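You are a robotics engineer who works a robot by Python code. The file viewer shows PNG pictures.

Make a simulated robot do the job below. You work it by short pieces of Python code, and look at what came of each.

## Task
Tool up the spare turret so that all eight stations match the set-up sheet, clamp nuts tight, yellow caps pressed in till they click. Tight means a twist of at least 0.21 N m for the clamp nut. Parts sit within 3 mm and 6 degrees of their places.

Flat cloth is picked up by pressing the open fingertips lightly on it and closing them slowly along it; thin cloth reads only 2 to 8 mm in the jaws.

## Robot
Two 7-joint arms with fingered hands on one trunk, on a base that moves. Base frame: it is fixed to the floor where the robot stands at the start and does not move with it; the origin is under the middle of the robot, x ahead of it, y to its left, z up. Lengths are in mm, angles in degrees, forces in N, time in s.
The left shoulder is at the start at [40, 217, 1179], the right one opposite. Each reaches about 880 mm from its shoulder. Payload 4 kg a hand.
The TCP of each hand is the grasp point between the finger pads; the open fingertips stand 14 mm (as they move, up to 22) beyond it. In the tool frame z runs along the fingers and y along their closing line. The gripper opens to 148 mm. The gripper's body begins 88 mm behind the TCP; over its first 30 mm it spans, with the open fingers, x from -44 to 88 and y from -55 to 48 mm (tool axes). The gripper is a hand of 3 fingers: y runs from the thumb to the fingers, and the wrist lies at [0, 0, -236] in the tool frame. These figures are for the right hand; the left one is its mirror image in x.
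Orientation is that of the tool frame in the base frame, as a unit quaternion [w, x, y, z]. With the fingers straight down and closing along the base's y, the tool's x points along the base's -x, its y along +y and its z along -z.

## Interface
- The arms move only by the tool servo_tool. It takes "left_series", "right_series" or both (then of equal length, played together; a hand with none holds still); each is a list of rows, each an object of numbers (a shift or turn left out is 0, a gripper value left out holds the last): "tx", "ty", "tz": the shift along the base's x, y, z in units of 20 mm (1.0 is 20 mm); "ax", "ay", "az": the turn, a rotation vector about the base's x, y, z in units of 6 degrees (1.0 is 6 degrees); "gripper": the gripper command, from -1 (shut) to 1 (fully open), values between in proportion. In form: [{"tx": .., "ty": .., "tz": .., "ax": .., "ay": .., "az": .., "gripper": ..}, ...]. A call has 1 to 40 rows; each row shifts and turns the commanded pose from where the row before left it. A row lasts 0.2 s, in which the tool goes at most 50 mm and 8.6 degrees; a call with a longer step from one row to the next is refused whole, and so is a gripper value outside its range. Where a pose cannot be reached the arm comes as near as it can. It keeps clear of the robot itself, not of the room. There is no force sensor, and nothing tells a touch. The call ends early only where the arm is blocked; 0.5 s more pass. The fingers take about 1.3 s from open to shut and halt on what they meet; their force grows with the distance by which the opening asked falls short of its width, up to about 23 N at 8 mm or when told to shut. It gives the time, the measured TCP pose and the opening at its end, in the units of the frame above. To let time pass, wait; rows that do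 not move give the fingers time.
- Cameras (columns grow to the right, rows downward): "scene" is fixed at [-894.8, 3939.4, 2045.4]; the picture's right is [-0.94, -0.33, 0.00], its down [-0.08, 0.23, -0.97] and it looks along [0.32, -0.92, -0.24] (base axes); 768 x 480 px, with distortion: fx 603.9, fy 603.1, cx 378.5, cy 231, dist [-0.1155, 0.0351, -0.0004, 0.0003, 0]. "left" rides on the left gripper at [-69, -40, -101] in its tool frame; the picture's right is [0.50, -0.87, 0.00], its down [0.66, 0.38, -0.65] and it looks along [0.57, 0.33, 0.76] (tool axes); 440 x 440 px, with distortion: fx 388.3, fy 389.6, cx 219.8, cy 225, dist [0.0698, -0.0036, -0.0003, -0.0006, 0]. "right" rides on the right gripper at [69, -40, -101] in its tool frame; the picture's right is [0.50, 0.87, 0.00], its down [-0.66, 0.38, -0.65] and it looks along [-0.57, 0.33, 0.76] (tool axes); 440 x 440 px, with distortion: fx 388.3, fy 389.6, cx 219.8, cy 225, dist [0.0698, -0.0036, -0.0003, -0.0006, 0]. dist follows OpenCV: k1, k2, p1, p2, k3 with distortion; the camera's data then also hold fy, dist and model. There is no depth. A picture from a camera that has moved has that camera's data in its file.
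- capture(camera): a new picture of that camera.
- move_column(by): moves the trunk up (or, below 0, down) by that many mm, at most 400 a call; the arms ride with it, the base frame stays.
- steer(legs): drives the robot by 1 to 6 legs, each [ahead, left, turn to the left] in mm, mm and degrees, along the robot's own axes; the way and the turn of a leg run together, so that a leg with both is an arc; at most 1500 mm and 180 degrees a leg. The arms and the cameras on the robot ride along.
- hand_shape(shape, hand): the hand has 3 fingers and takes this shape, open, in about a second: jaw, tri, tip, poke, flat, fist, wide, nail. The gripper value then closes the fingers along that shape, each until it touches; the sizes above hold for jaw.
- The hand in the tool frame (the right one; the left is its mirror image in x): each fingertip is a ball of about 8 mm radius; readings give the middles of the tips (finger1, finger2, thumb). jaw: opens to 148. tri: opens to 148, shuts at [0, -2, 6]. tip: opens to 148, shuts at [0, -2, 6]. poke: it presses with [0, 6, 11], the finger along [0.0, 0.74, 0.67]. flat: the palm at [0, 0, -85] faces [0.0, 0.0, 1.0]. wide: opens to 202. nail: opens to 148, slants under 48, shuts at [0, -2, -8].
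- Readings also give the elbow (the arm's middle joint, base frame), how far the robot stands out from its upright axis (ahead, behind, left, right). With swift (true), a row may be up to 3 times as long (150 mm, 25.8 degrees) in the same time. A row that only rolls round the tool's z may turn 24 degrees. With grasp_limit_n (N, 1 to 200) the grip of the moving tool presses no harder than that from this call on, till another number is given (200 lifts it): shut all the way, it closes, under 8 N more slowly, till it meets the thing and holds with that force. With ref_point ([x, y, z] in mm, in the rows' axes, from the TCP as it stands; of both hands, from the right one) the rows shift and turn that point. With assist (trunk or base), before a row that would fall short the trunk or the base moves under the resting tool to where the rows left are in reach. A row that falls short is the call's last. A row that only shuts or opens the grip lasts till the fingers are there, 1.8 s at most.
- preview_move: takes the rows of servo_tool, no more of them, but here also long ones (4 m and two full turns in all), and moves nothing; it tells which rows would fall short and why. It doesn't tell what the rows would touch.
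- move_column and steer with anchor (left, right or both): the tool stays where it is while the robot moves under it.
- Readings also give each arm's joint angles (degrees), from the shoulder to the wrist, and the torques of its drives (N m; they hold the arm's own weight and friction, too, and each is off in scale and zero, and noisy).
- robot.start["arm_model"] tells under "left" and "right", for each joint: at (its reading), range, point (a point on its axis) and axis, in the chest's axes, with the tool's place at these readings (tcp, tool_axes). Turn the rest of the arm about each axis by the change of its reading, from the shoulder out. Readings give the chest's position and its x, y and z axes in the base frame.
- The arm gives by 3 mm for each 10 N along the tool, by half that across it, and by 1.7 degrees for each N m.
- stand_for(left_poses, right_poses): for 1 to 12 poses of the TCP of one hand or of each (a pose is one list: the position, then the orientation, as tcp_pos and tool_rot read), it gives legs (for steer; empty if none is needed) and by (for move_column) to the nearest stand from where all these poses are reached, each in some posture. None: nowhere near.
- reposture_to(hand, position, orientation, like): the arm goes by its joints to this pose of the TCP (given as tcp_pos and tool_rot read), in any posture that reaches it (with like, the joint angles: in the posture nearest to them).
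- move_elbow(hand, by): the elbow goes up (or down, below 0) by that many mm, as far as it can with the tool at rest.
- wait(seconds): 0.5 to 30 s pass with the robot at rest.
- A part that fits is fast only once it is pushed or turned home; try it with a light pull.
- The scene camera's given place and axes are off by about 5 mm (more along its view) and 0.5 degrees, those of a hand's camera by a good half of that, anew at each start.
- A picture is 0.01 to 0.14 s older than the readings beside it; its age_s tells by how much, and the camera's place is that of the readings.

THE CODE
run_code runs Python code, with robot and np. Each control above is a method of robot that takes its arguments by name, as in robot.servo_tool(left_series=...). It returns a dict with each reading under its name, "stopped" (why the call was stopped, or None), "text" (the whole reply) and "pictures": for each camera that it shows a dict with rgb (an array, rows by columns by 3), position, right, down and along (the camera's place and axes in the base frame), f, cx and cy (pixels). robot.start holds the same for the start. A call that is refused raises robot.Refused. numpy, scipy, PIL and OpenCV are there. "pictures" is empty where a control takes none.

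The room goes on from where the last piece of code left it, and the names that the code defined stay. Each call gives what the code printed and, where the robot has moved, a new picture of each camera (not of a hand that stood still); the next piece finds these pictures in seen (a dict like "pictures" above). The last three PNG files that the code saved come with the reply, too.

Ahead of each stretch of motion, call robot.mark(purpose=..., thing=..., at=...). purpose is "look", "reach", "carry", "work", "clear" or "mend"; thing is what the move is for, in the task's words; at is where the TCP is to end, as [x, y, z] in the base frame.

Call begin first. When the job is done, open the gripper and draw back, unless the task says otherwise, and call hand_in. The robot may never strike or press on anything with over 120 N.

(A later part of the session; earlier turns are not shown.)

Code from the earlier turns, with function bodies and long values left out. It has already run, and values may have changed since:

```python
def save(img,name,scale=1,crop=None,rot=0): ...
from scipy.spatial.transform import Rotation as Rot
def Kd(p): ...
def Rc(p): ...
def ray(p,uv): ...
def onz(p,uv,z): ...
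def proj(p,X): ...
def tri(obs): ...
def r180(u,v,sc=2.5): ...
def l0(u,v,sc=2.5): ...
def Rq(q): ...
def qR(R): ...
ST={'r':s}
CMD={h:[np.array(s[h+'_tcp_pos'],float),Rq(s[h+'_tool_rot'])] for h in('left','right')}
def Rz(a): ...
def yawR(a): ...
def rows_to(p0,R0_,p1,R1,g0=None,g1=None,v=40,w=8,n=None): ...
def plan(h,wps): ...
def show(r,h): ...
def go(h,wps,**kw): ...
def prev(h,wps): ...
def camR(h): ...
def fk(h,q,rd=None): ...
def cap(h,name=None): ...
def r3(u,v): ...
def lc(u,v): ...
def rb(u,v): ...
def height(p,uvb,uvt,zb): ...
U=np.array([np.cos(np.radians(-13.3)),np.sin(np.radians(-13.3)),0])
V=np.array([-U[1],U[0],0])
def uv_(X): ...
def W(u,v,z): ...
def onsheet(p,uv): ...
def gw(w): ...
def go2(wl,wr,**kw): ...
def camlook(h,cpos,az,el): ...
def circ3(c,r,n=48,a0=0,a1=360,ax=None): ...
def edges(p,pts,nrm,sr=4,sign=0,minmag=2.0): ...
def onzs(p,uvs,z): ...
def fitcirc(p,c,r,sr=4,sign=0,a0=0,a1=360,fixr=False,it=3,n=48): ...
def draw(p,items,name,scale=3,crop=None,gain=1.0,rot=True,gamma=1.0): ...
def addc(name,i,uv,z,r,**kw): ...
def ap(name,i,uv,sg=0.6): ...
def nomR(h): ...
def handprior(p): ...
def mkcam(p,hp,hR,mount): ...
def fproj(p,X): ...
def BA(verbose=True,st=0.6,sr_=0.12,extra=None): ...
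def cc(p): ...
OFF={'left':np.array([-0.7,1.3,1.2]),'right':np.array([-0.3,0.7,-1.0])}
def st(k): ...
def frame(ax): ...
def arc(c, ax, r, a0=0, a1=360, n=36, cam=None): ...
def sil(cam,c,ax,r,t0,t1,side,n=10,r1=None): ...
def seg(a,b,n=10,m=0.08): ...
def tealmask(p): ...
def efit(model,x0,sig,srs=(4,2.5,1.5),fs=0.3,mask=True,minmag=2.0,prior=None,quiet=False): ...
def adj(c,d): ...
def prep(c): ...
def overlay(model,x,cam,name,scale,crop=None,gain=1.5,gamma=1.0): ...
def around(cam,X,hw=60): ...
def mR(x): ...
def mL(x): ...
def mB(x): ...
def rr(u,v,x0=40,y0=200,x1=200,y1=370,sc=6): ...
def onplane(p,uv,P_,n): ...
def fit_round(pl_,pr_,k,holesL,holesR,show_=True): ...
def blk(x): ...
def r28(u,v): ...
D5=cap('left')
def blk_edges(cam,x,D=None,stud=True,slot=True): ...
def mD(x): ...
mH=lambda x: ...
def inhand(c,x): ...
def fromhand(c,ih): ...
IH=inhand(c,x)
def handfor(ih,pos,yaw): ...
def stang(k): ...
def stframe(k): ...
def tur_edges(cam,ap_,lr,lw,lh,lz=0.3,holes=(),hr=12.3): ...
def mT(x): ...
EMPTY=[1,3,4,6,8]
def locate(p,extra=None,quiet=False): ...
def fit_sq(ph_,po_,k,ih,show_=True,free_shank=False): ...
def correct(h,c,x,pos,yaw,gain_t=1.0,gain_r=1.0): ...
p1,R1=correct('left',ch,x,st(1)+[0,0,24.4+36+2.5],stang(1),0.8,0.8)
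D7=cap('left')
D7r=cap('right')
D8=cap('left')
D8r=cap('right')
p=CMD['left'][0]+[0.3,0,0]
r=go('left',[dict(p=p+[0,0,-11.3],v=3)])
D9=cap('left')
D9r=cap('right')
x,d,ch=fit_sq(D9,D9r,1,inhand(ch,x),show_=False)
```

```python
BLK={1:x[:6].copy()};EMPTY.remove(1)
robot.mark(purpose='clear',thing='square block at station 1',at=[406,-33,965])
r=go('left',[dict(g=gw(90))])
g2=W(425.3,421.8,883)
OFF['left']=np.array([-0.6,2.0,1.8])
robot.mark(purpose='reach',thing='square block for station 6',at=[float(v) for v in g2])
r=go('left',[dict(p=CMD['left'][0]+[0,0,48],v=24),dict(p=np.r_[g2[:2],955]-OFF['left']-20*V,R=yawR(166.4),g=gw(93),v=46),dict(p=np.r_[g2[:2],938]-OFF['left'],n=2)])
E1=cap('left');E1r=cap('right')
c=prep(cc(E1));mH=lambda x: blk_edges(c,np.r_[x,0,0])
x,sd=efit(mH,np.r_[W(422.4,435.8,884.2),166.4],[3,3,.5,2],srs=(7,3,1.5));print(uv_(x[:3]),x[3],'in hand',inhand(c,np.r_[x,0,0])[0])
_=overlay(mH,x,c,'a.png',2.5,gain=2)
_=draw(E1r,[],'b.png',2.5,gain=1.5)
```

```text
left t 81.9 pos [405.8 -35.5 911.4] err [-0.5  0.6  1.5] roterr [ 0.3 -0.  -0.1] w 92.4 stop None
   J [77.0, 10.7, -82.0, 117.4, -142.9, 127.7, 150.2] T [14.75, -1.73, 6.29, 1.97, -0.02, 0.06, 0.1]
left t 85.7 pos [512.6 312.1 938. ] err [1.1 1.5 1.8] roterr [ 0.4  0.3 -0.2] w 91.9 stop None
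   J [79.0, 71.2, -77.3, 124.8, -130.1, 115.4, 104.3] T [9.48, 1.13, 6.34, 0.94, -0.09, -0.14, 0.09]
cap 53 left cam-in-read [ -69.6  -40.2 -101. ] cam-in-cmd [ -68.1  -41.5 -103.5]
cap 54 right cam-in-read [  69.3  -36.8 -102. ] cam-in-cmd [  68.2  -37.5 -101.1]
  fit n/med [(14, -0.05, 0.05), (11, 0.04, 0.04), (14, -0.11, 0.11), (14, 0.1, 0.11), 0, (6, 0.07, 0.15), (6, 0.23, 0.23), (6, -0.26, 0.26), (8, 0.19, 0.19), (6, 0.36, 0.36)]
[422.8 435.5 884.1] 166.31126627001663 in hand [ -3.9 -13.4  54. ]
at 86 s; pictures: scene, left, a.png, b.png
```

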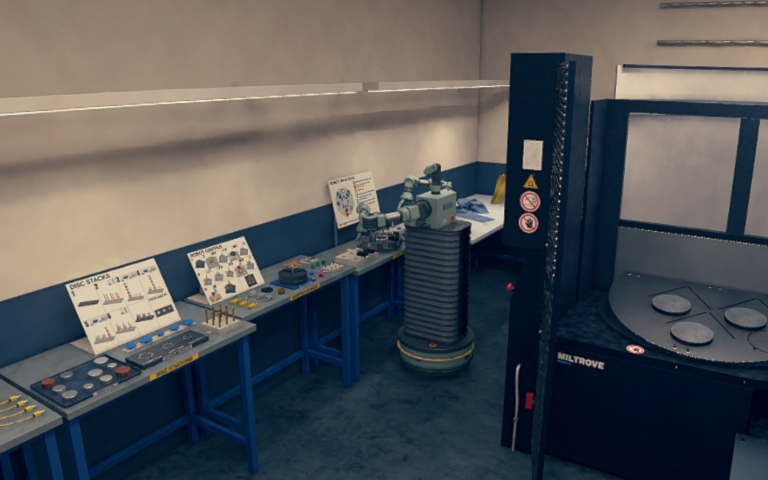

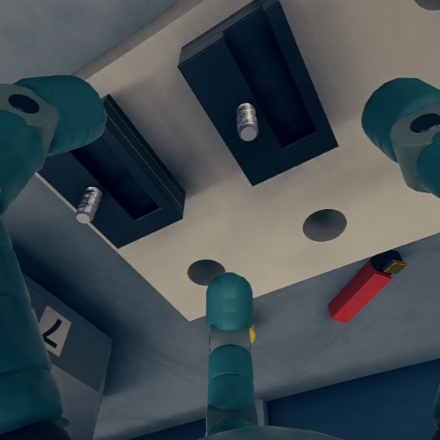

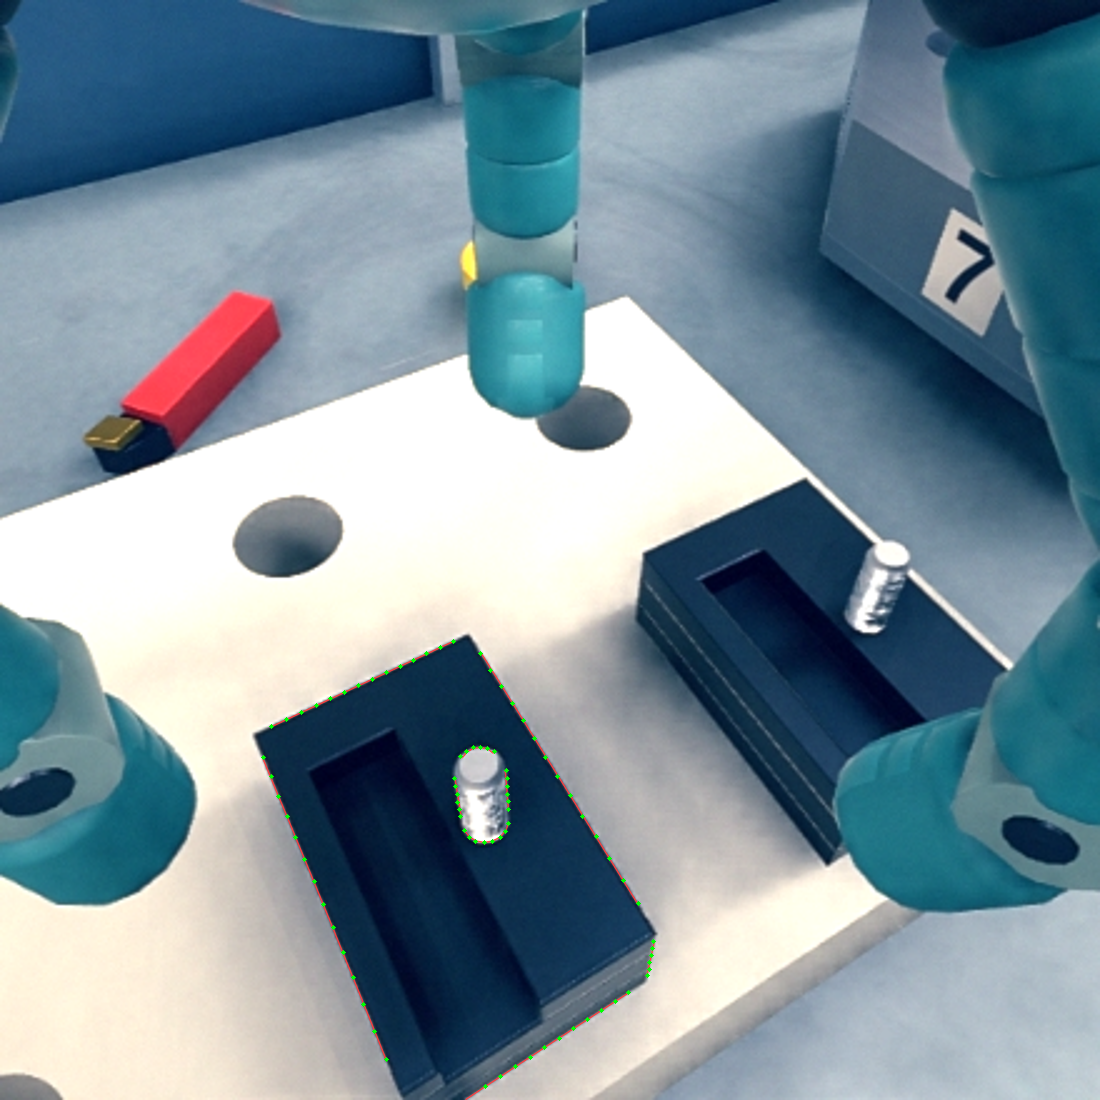

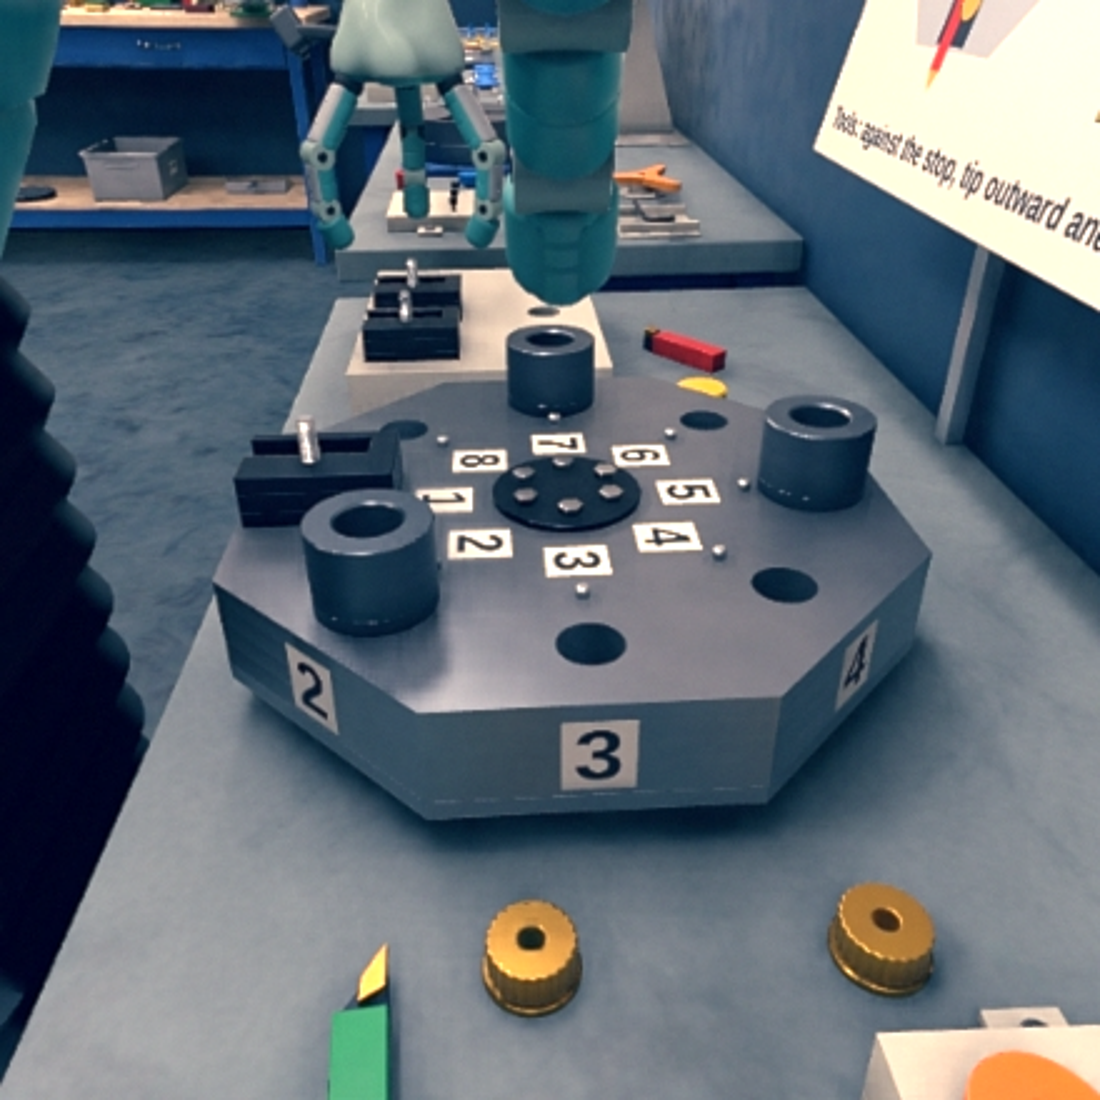

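```python
p=CMD['left'][0]-0.9*V-0.3*U;p[2]=881.3
r=go('left',[dict(p=p,v=14)])
r=go('left',[dict(g=-1)]);print(r['left_fingertips'])
robot.mark(purpose='carry',thing='square block to station 6',at=[598,26,912])
r=go('left',[dict(p=p+[0,0,20],v=5),dict(p=p+[0,0,42],v=7.5),dict(p=p+[0,0,100],v=20)]);print(r['left_fingertips'])
E2=cap('left')
c=prep(cc(E2));mH=lambda x: blk_edges(c,x)
x,sd=efit(mH,fromhand(c,IH),[3,3,2,3,3,3],srs=(8,4,1.5));print(uv_(x[:3]),x[3:].round(2).tolist())
IH=inhand(c,x);print(IH[0])
_=overlay(mH,x,c,'a.png',2.5,gain=2)
```

```text
left t 87.0 pos [512.2 312.4 881.8] err [1.2 2.6 0.5] roterr [-0.1  0.1 -0.1] w 91.9 stop None
   J [70.3, 70.9, -78.4, 123.9, -132.8, 106.0, 108.5] T [8.88, 3.32, 6.29, 1.95, -0.07, -0.13, 0.07]
left t 90.3 pos [511.6 311.8 881.2] err [ 0.6  2.  -0.1] roterr [-0.2  0.1  0. ] w 48.4 stop None
   J [70.3, 70.9, -78.4, 123.9, -132.8, 106.0, 108.6] T [9.6, 3.91, 6.5, 0.89, -0.42, -0.06, 0.04]
[[-11.9, 9.8, 7.4], [17.8, 11.0, 6.7], [0.3, -48.1, 6.1]]
left t 92.8 pos [511.6 311.5 982.7] err [0.6 1.7 1.4] roterr [0.1 0.1 0. ] w 43.4 stop None
   J [84.4, 71.0, -74.5, 124.8, -128.8, 123.4, 100.6] T [11.93, -0.05, 8.76, 0.1, -0.12, 0.06, 0.0]
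[[-2.1, 7.2, 5.2], [8.3, 7.4, 1.4], [0.5, -46.5, 5.7]]
cap 55 left cam-in-read [ -69.4  -41.4 -101.5] cam-in-cmd [ -69.1  -42.9 -103.1]
  fit n/med [(11, 0.02, 0.05), (14, -0.01, 0.06), (9, -0.1, 0.11), (7, 0.08, 0.11), (6, 0.11, 0.11), (6, -0.17, 0.22), (6, 0.32, 0.32), (6, -0.17, 0.17), (8, -0.03, 0.05), (6, -0.08, 0.22)]
[423.7 438.3 978.6] [167.43, -0.72, -0.79]
[ -2.3 -16.7   4.4]
at 93 s; pictures: scene, left, a.png
```

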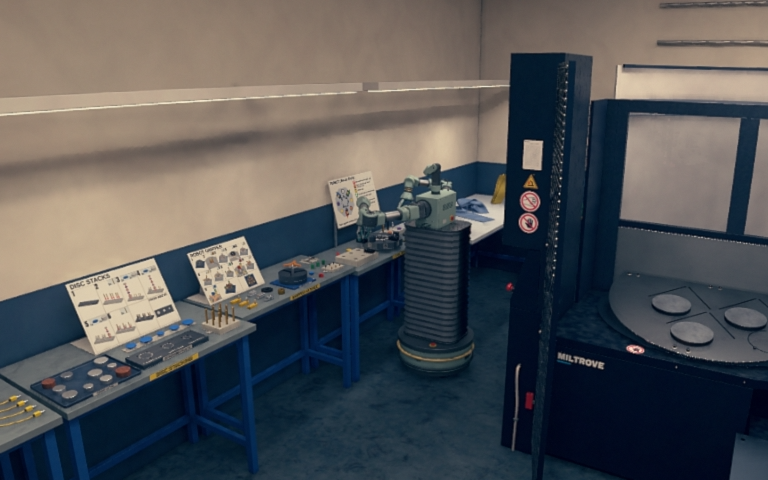

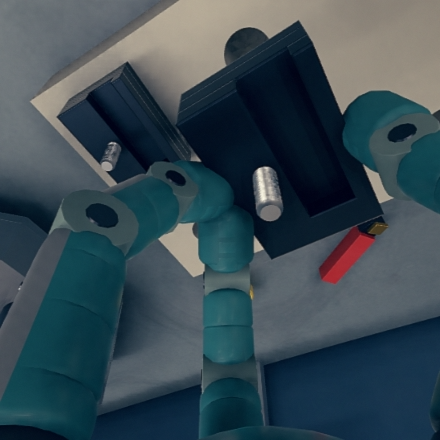

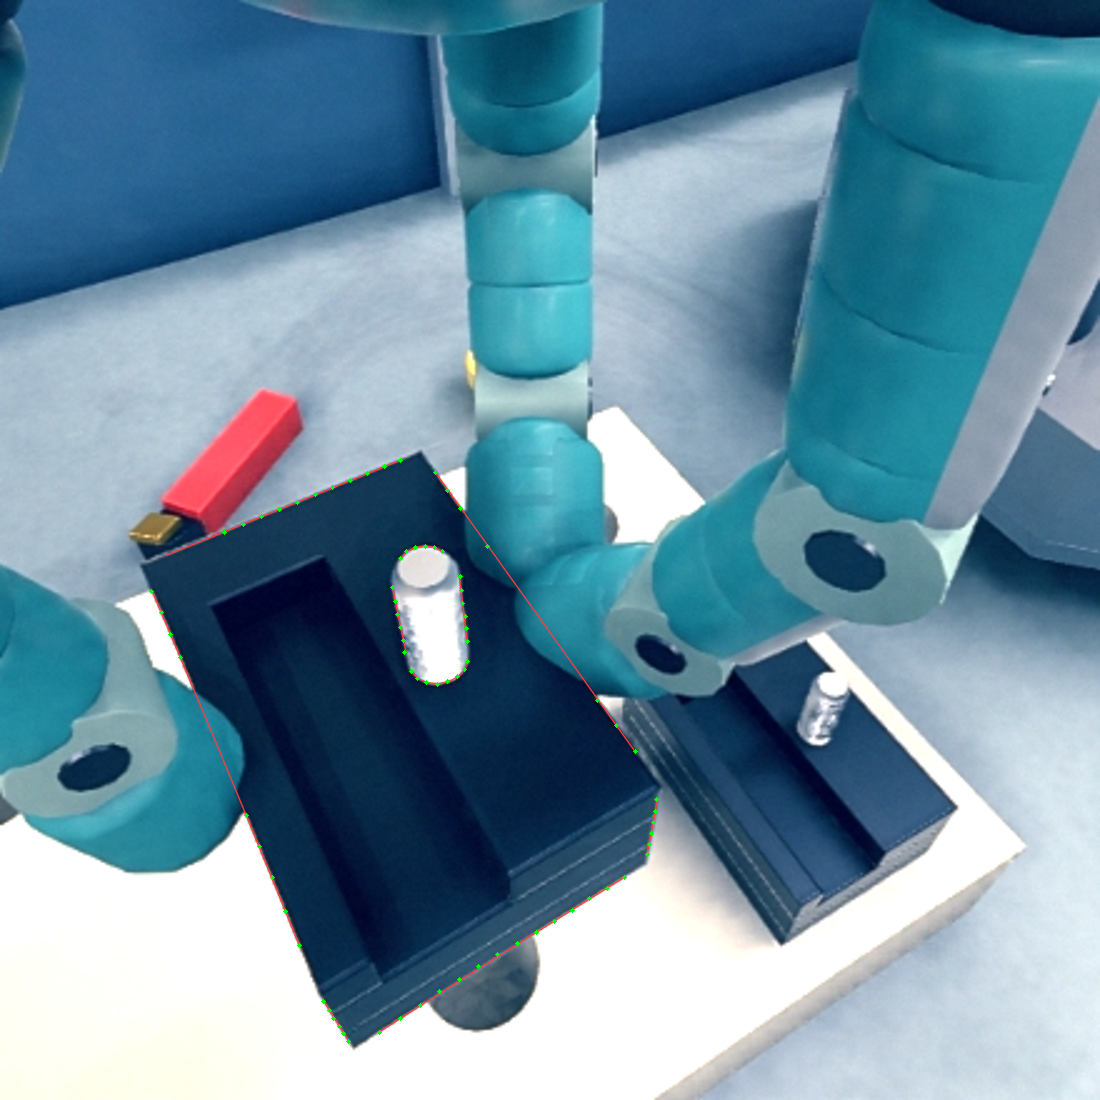

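```python
r=robot.wait(seconds=2);ST['r']=r;print(r['left_fingertips'],r['left_gripper_width'])
E3=cap('left')
c=prep(cc(E3));mH=lambda x: blk_edges(c,x)
x,sd=efit(mH,fromhand(c,IH),[3,3,2,3,3,3],srs=(4,1.5),quiet=True);print(uv_(x[:3]),x[3:].round(2).tolist())
IH2=inhand(c,x);print(IH2[0].round(2).tolist(),IH[0].round(2).tolist())
_=draw(E3,[],'a.png',5,crop=(130,100,420,300),gain=2.5);_=draw(D5,[],'b.png',5,crop=(130,100,420,300),gain=2.5)
```

```text
[[-2.4, 6.3, 6.0], [5.8, 6.0, 1.1], [0.5, -46.5, 5.7]] 43.0
cap 56 left cam-in-read [ -69.3  -41.3 -101.6] cam-in-cmd [ -68.9  -43.  -102.9]
[423.5 438.1 979. ] [165.87, 0.56, 0.28]
[-2.8, -16.5, 3.8] [-2.34, -16.74, 4.39]
at 95 s; pictures: scene, a.png, b.png
```

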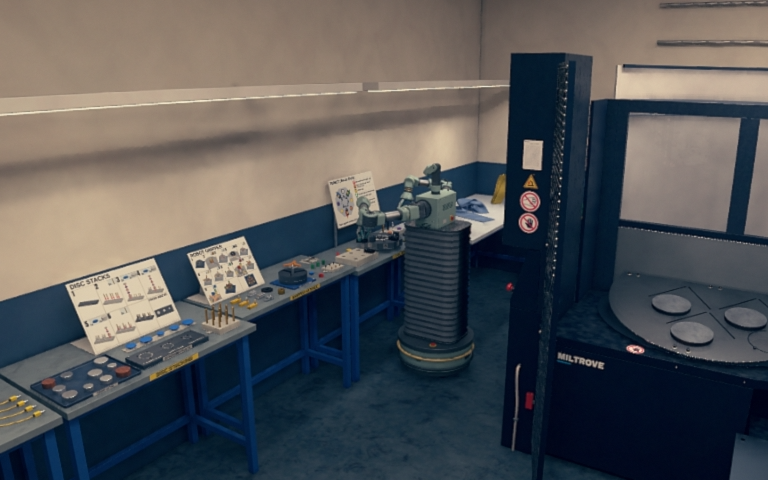

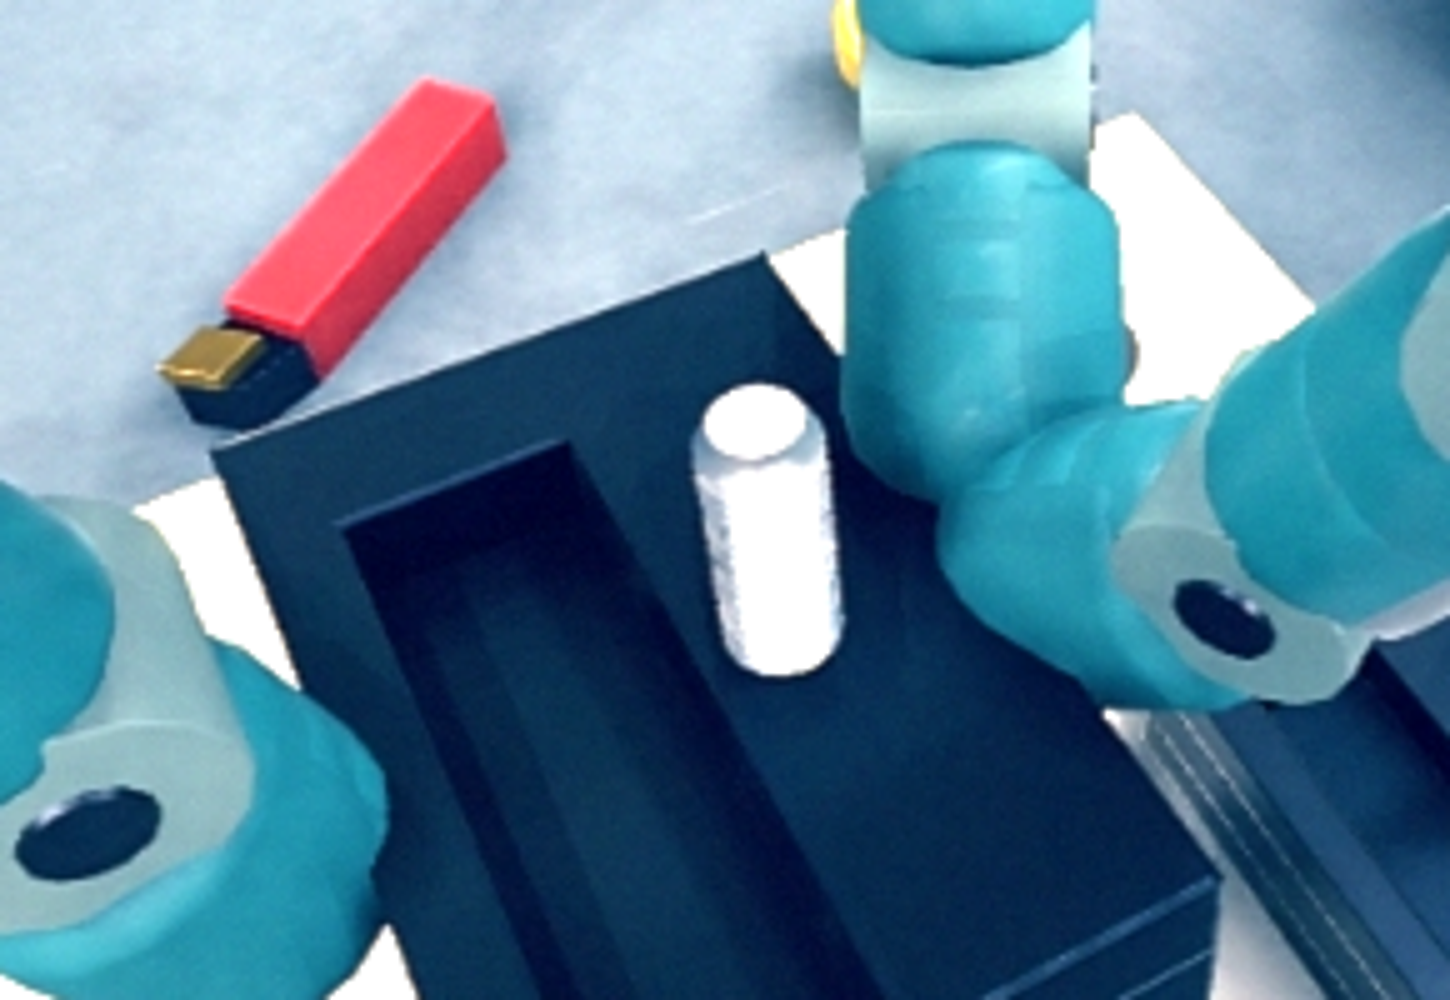

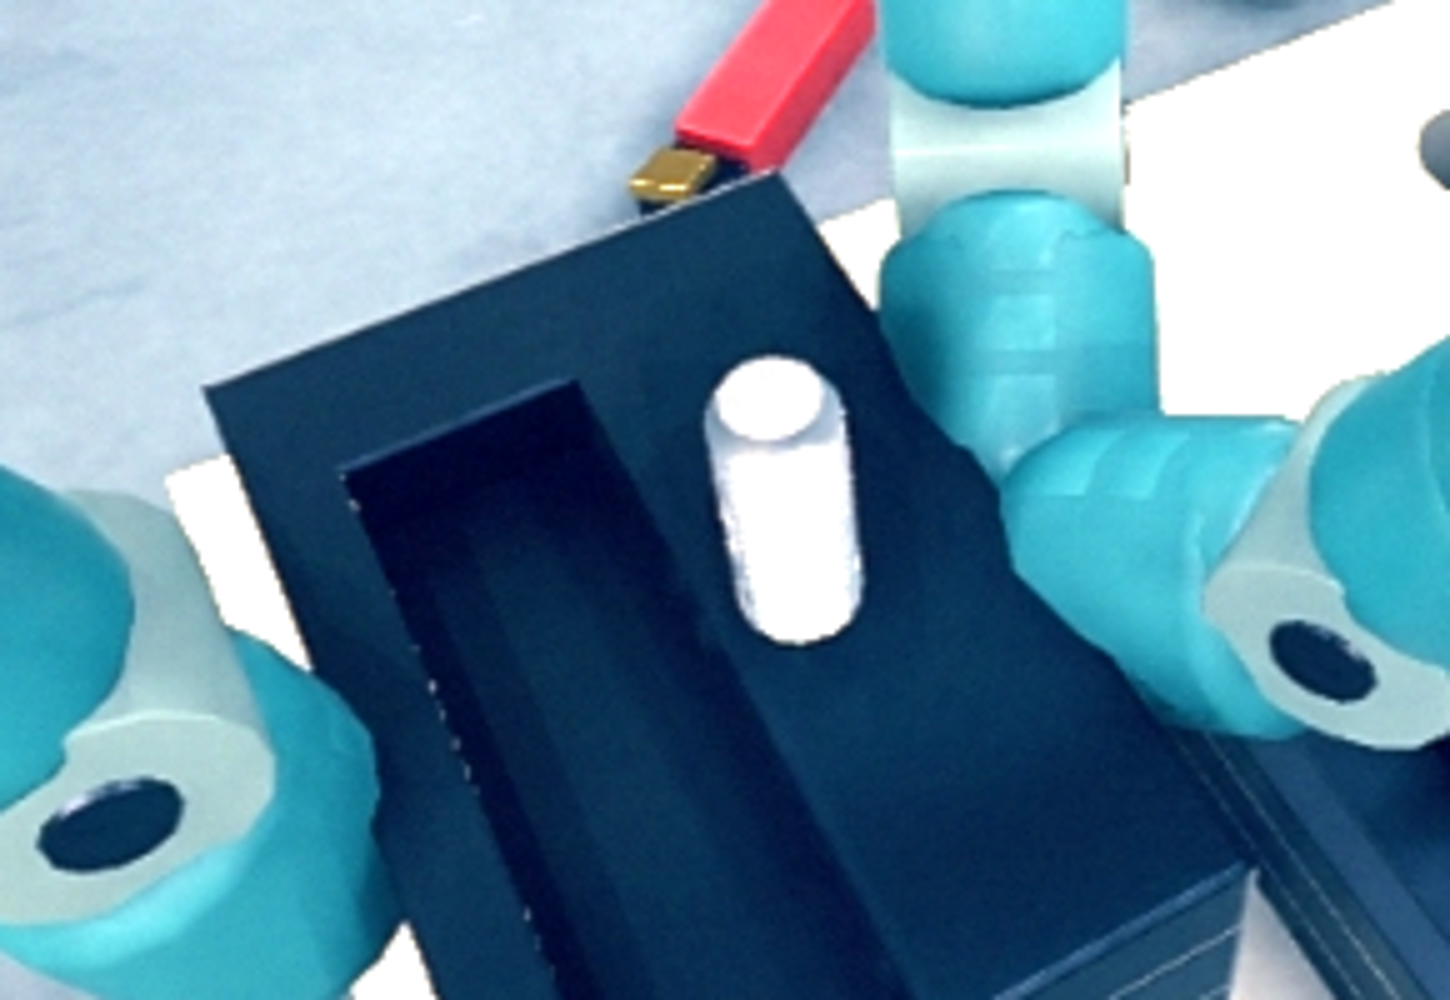

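```python
f=fitcirc(c,onz(c,r180(482,974),860),13.1,a0=90,a1=230,fixr=True);print('rack hole',uv_(f['c']),f['res'])
robot.mark(purpose='mend',thing='square block gripped too high',at=[512,309,879])
p1,R1=correct('left',c,x,np.r_[f['c'][:2],884.2+36+4],166.4,1.0,0.8)
r=go('left',[dict(p=p1,R=R1,v=14)]);print(r['left_fingertips'])
E4=cap('left')
c=prep(cc(E4));mH=lambda x: blk_edges(c,x)
x,sd=efit(mH,fromhand(c,IH2),[3,3,2,3,3,3],srs=(4,1.5),quiet=True);print(uv_(x[:3]),x[3:].round(2).tolist(),inhand(c,x)[0],'tip',uv_(blk(x)([0,0,-60])))
for uv in (W(521.7,435.5,860),W(521.4,350.9,860),W(522.3,520.2,860)):
    q=proj(c,uv)[0]
    if (q>15).all() and (q<425).all():
        f2=fitcirc(c,uv,13.05,fixr=True)
        if f2: print('ref hole',uv_(f2['c']),f2['res'])
_=overlay(mH,x,c,'a.png',2.5,gain=2)
```

```text
rack hole [422.9 435.9 860. ] 0.021234650734711202
correction [ -1.   -2.  -54.6] [-0.5 -0.2  0.4]
left t 96.1 pos [511.5 310.3 927.1] err [1.5 2.4 0.4] roterr [0.3 0.1 0.1] w 43.0 stop None
   J [75.3, 71.3, -75.2, 125.6, -131.2, 113.9, 106.1] T [10.96, 2.9, 7.89, 1.36, -0.13, -0.04, 0.12]
[[-2.4, 6.3, 6.0], [5.8, 6.0, 1.1], [0.5, -46.5, 5.7]]
cap 57 left cam-in-read [ -69.1  -40.7 -101.1] cam-in-cmd [ -68.   -42.8 -102. ]
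[423.7 436.4 921.9] [166.54, 2.74, 3.69] [ -2.6 -16.6   5.3] tip [419.3 438.3 862.1]
ref hole [523.5 435.4 860. ] 0.052247204491330024
ref hole [522.7 350.6 860. ] 0.053351479457885986
at 96 s; pictures: scene, left, a.png
```

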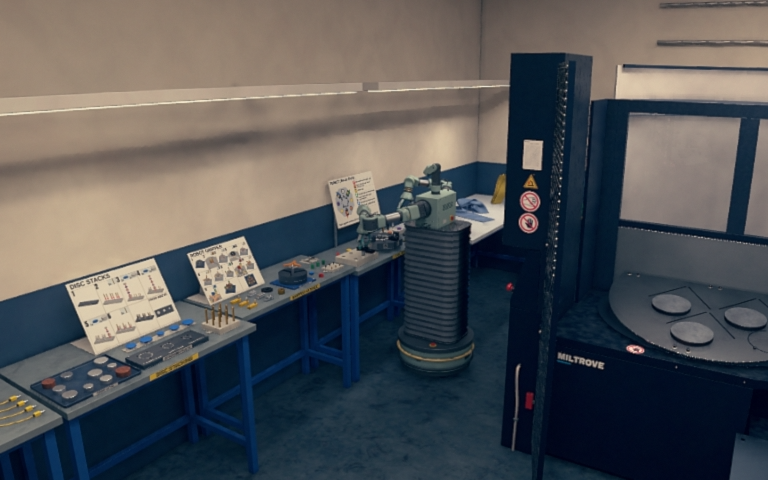

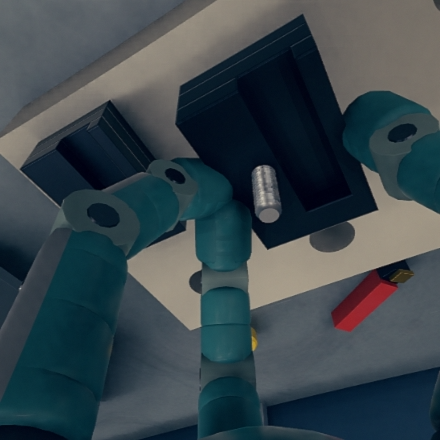

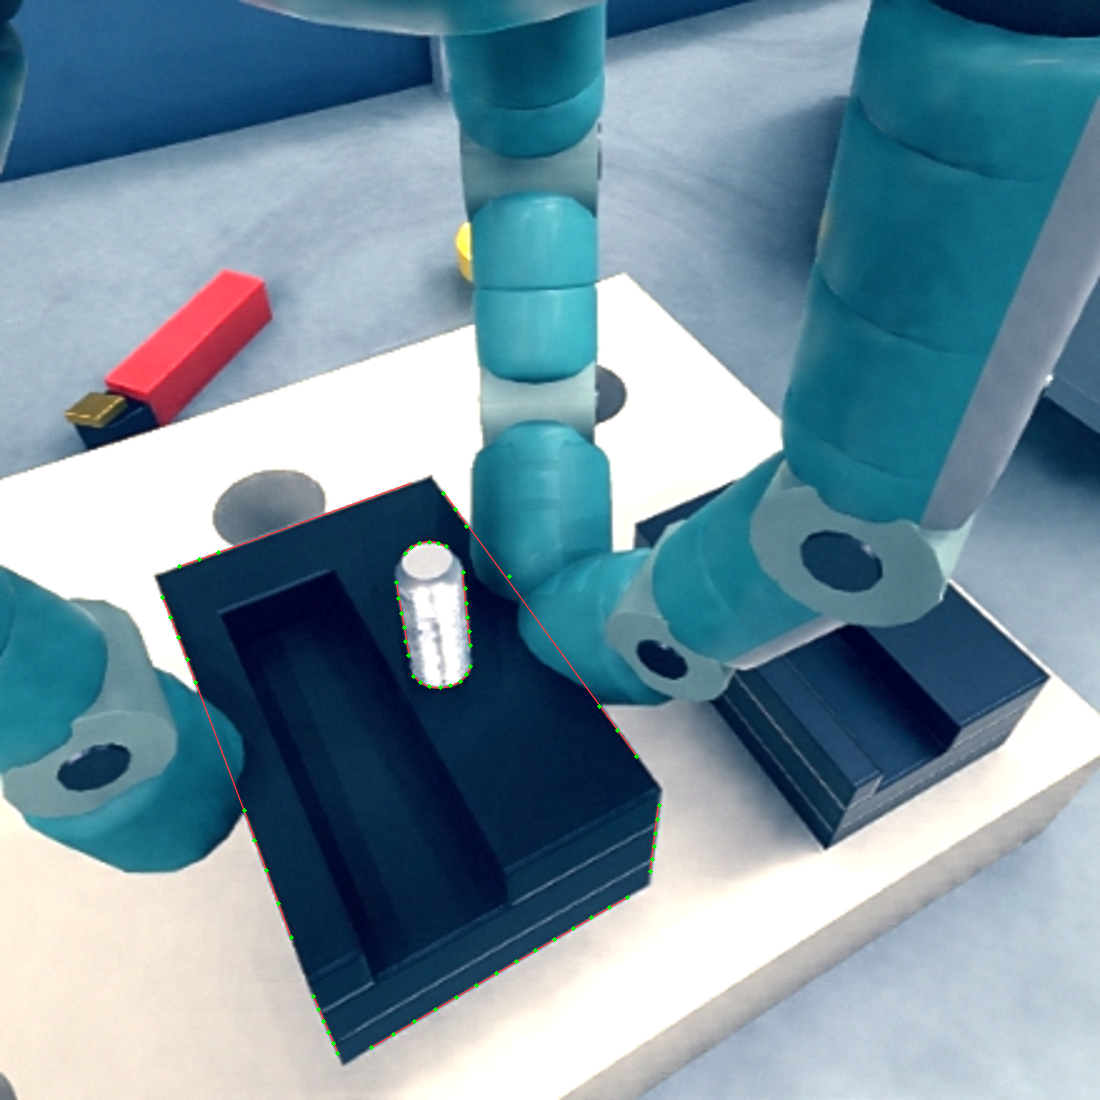

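```python
p=CMD['left'][0].copy();a=4.5*U-2.6*V;b=0.3*U-0.8*V
r=go('left',[dict(p=p+a+[0,0,1],n=1),dict(n=2),dict(p=p+a+[0,0,-9],v=4),dict(p=p+b+[0,0,-24],v=5),dict(p=p+b+[0,0,-38.5],v=5)]);print(r['left_fingertips'])
E5=cap('left')
c=prep(cc(E5));mH=lambda x: blk_edges(c,x)
x,sd=efit(mH,np.r_[W(423.5,435.8,884.2),166.4,0,0],[3,3,2,3,3,3],srs=(8,4,1.5),quiet=True);print(uv_(x[:3]),x[3:].round(2).tolist(),inhand(c,x)[0])
_=overlay(mH,x,c,'a.png',2.5,gain=2)
```

```text
left t 99.1 pos [511.4 308.8 890.1] err [1.3 1.8 1.9] roterr [ 0.1  0.  -0. ] w 43.0 stop None
   J [69.6, 70.9, -75.9, 124.8, -133.0, 107.9, 108.7] T [10.43, 3.62, 7.25, 1.89, -0.27, -0.02, 0.11]
[[-2.3, 7.1, 5.1], [5.8, 6.0, 1.1], [0.5, -46.5, 5.7]]
cap 58 left cam-in-read [ -69.4  -39.  -101.2] cam-in-cmd [ -68.5  -40.9 -103.3]
[423.8 434.4 884.6] [166.59, 1.86, -0.26] [ -2.8 -16.7   5.6]
at 99 s; pictures: scene, left, a.png
```

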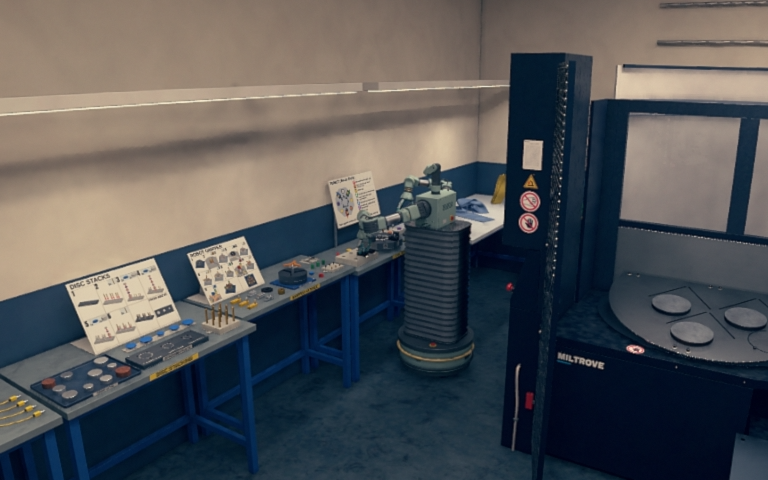

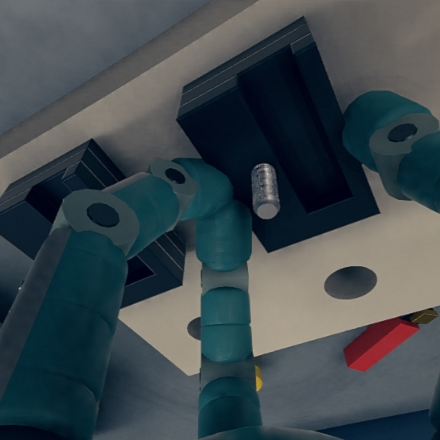

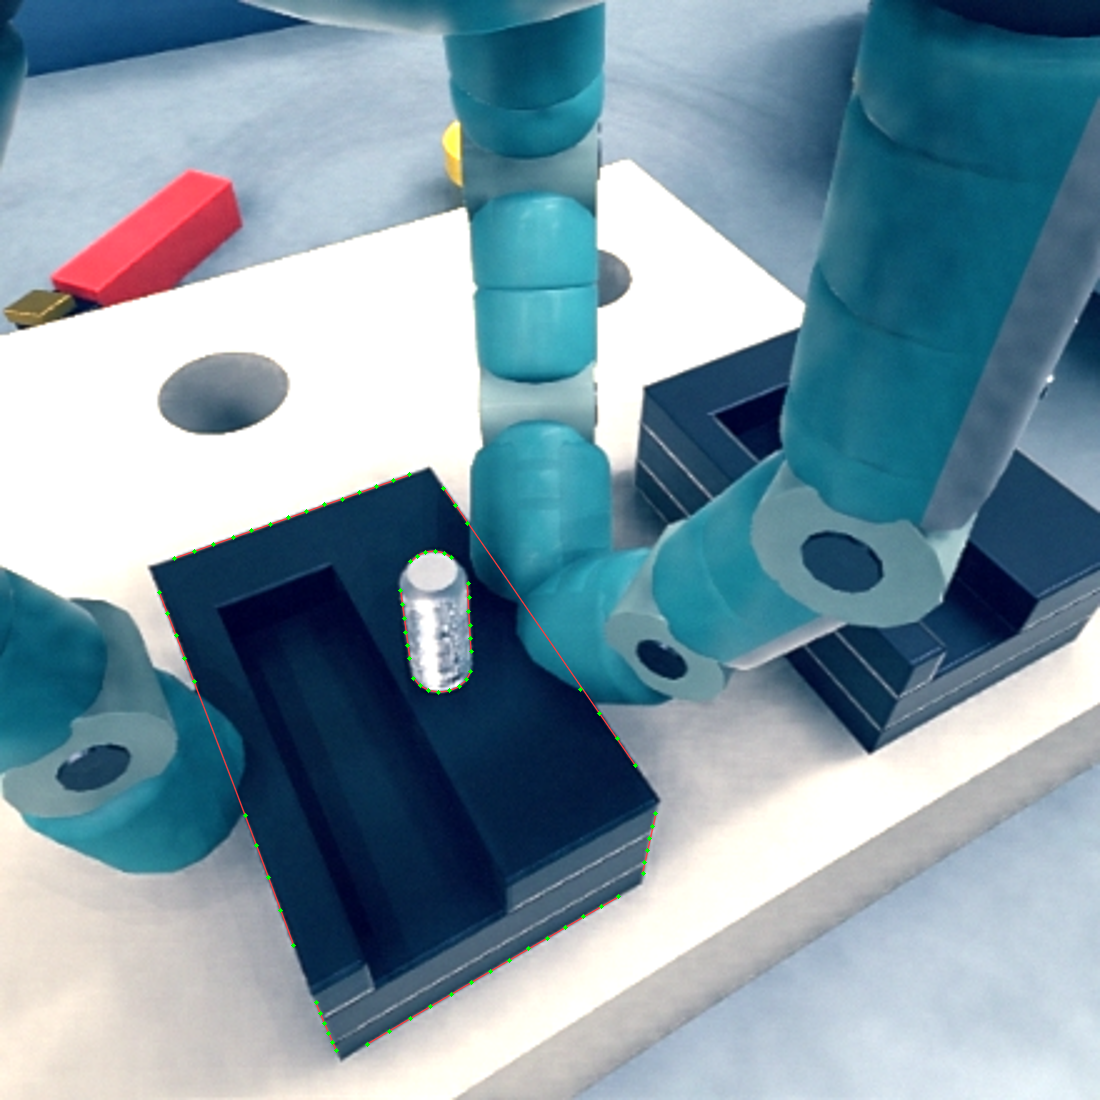

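```python
r=go('left',[dict(g=gw(92))])
p=CMD['left'][0]+[0,0,-11]+0.3*V
r=go('left',[dict(p=p,R=yawR(166.4),n=2)])
r=go('left',[dict(g=-1)]);print(r['left_fingertips'])
r=robot.wait(seconds=1.5);ST['r']=r;print(r['left_fingertips'],r['left_gripper_width'])
E6=cap('left')
c=prep(cc(E6));mH=lambda x: blk_edges(c,x)
x,sd=efit(mH,np.r_[W(423.5,435.8,884.2),166.4,0,0],[3,3,2,3,3,3],srs=(8,4,1.5),quiet=True);print(uv_(x[:3]),x[3:].round(2).tolist(),inhand(c,x)[0]);IH=inhand(c,x)
_=overlay(mH,x,c,'a.png',2.5,gain=2)
```

```text
left t 100.9 pos [511.2 307.9 888.9] err [1.1 0.9 0.7] roterr [0.1 0.2 0.1] w 94.4 stop None
   J [69.5, 70.7, -75.9, 124.7, -133.1, 107.9, 108.7] T [9.93, 2.76, 6.46, 1.78, -0.01, -0.06, 0.04]
left t 101.8 pos [509.  308.9 879. ] err [-1.2  1.6  1.8] roterr [ 0.   0.2 -0.1] w 93.5 stop None
   J [68.3, 70.3, -76.6, 124.2, -134.1, 106.9, 108.8] T [8.99, 3.15, 5.85, 1.09, -0.11, -0.11, 0.13]
left t 105.2 pos [509.7 309.2 879.2] err [-0.5  1.9  2. ] roterr [ 0.   0.2 -0.1] w 43.4 stop None
   J [68.2, 70.3, -76.6, 124.3, -134.0, 106.9, 108.9] T [9.68, 3.57, 6.3, 0.88, -0.4, 0.01, 0.02]
[[-7.3, 6.0, 6.7], [9.8, 7.2, 7.1], [-0.8, -50.6, 5.8]]
[[-3.6, 4.7, 4.9], [5.3, 5.6, 3.7], [0.1, -49.8, 6.8]] 42.0
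cap 59 left cam-in-read [ -69.3  -40.4 -102. ] cam-in-cmd [ -70.1  -41.1 -103.3]
[422.7 435.9 885.1] [167.29, 0.02, 0.18] [ -2.  -18.3  -6.3]
at 107 s; pictures: scene, left, a.png
```

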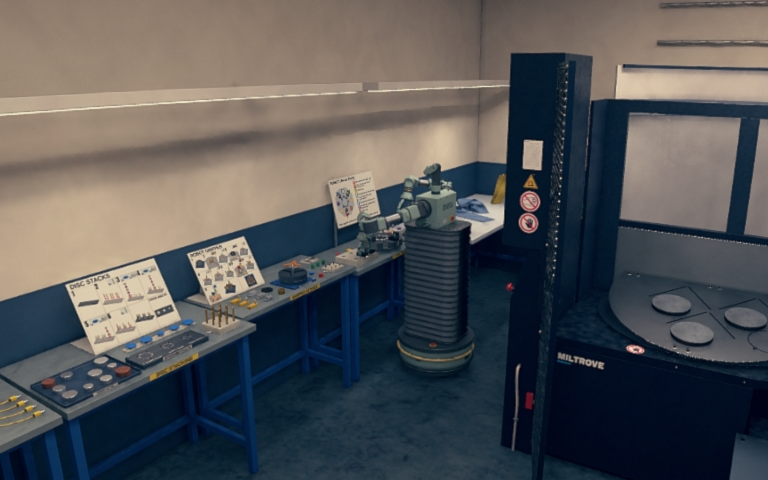

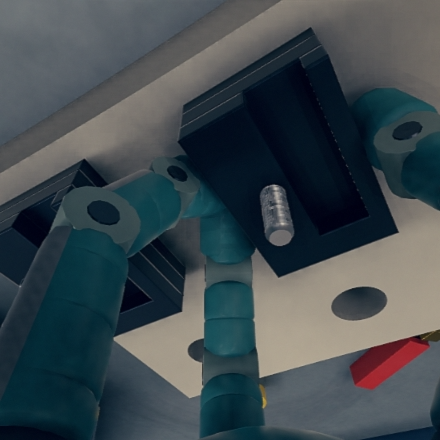

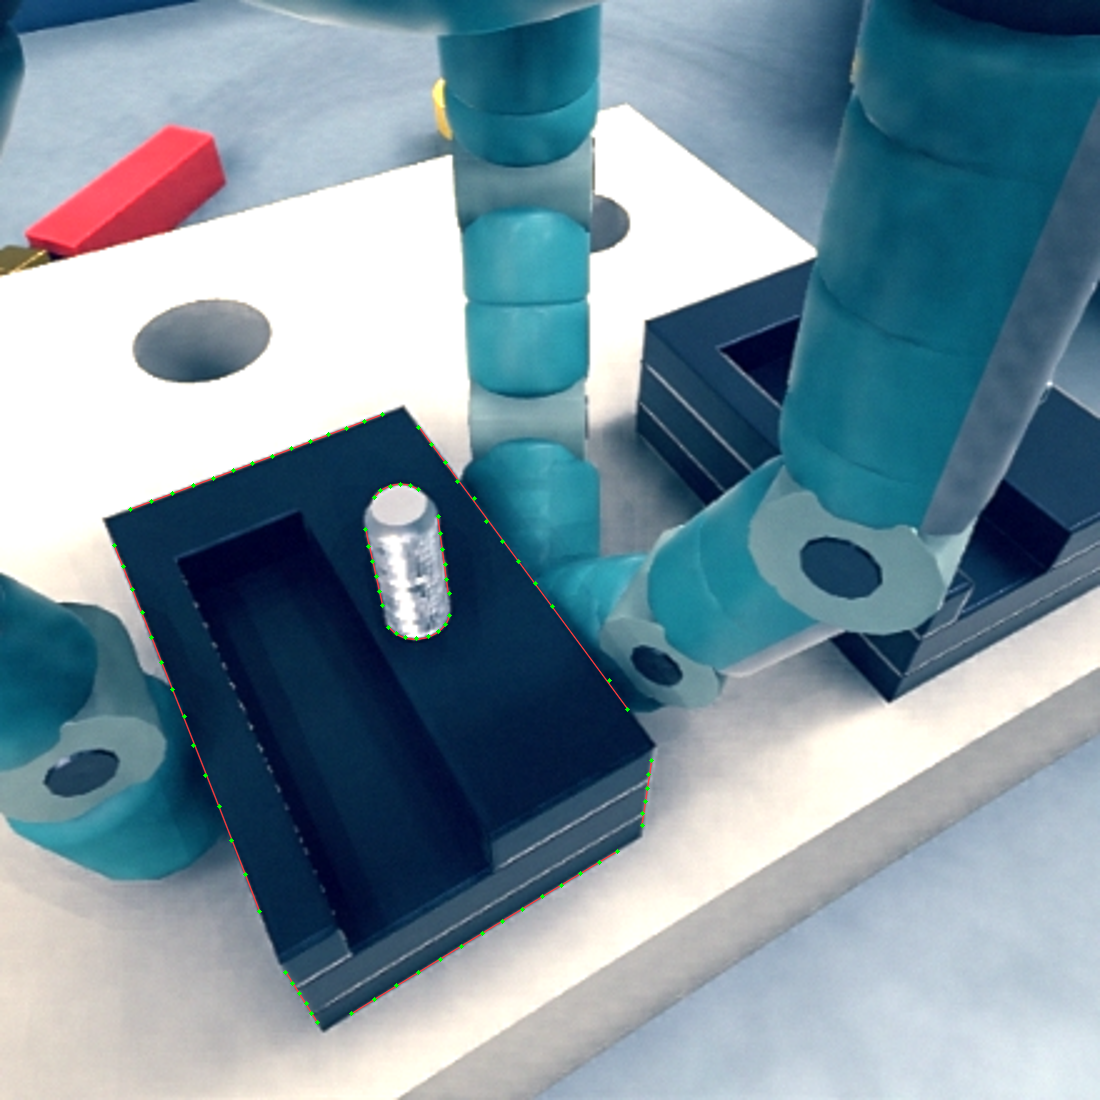

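```python
robot.mark(purpose='carry',thing='square block to station 6',at=[598,28,906])
p=CMD['left'][0].copy()
r=go('left',[dict(p=p+[0,0,25],v=5)]);print(r['left_fingertips'],r['left_gripper_width'])
E7=cap('left')
c=prep(cc(E7));mH=lambda x: blk_edges(c,x)
x,sd=efit(mH,fromhand(c,IH),[3,3,2,3,3,3],srs=(8,4,1.5),quiet=True);print(uv_(x[:3]),x[3:].round(2).tolist(),inhand(c,x)[0]);IH=inhand(c,x)
if IH[0][2]<-3:
    r=go('left',[dict(p=p+[0,0,45],v=10),dict(p=p+[0,0,100],v=20)]);print(r['left_fingertips'],r['left_gripper_width'])
    E8=cap('left')
    c=prep(cc(E8))
    x,sd=efit(mH,fromhand(c,IH),[3,3,2,3,3,3],srs=(8,4,1.5),quiet=True);print(uv_(x[:3]),x[3:].round(2).tolist(),inhand(c,x)[0]);IH=inhand(c,x)
_=overlay(mH,x,c,'a.png',2.5,gain=2)
```

```text
left t 108.4 pos [509.3 308.9 904. ] err [-0.9  1.6  1.8] roterr [ 0.   0.2 -0.1] w 42.1 stop None
   J [71.4, 70.7, -75.4, 125.1, -132.8, 110.9, 107.1] T [12.32, 2.86, 7.61, 1.58, -0.36, 0.05, 0.12]
[[-3.6, 4.7, 4.9], [5.3, 5.6, 3.7], [0.1, -49.8, 6.8]] 42.1
cap 60 left cam-in-read [ -68.   -41.  -100.4] cam-in-cmd [ -68.8  -42.5 -102.4]
[423.  437.  909.5] [166.47, -0.7, 0.21] [ -2.2 -18.6  -5.8]
left t 109.9 pos [511.2 309.9 978.6] err [1.  2.6 1.4] roterr [ 0.1 -0.   0. ] w 42.1 stop None
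   J [84.0, 70.6, -74.9, 125.1, -128.9, 122.7, 101.6] T [11.81, -0.3, 8.35, 0.5, -0.02, 0.1, -0.06]
[[-4.9, 5.2, 6.0], [4.5, 5.1, 3.8], [0.1, -49.8, 6.8]] 42.1
cap 61 left cam-in-read [ -68.7  -39.9 -101.3] cam-in-cmd [ -68.4  -42.4 -102.8]
[423.4 438.2 984.4] [165.8, -0.74, -1.29] [ -2.9 -19.   -5.7]
at 110 s; pictures: scene, left, a.png
```

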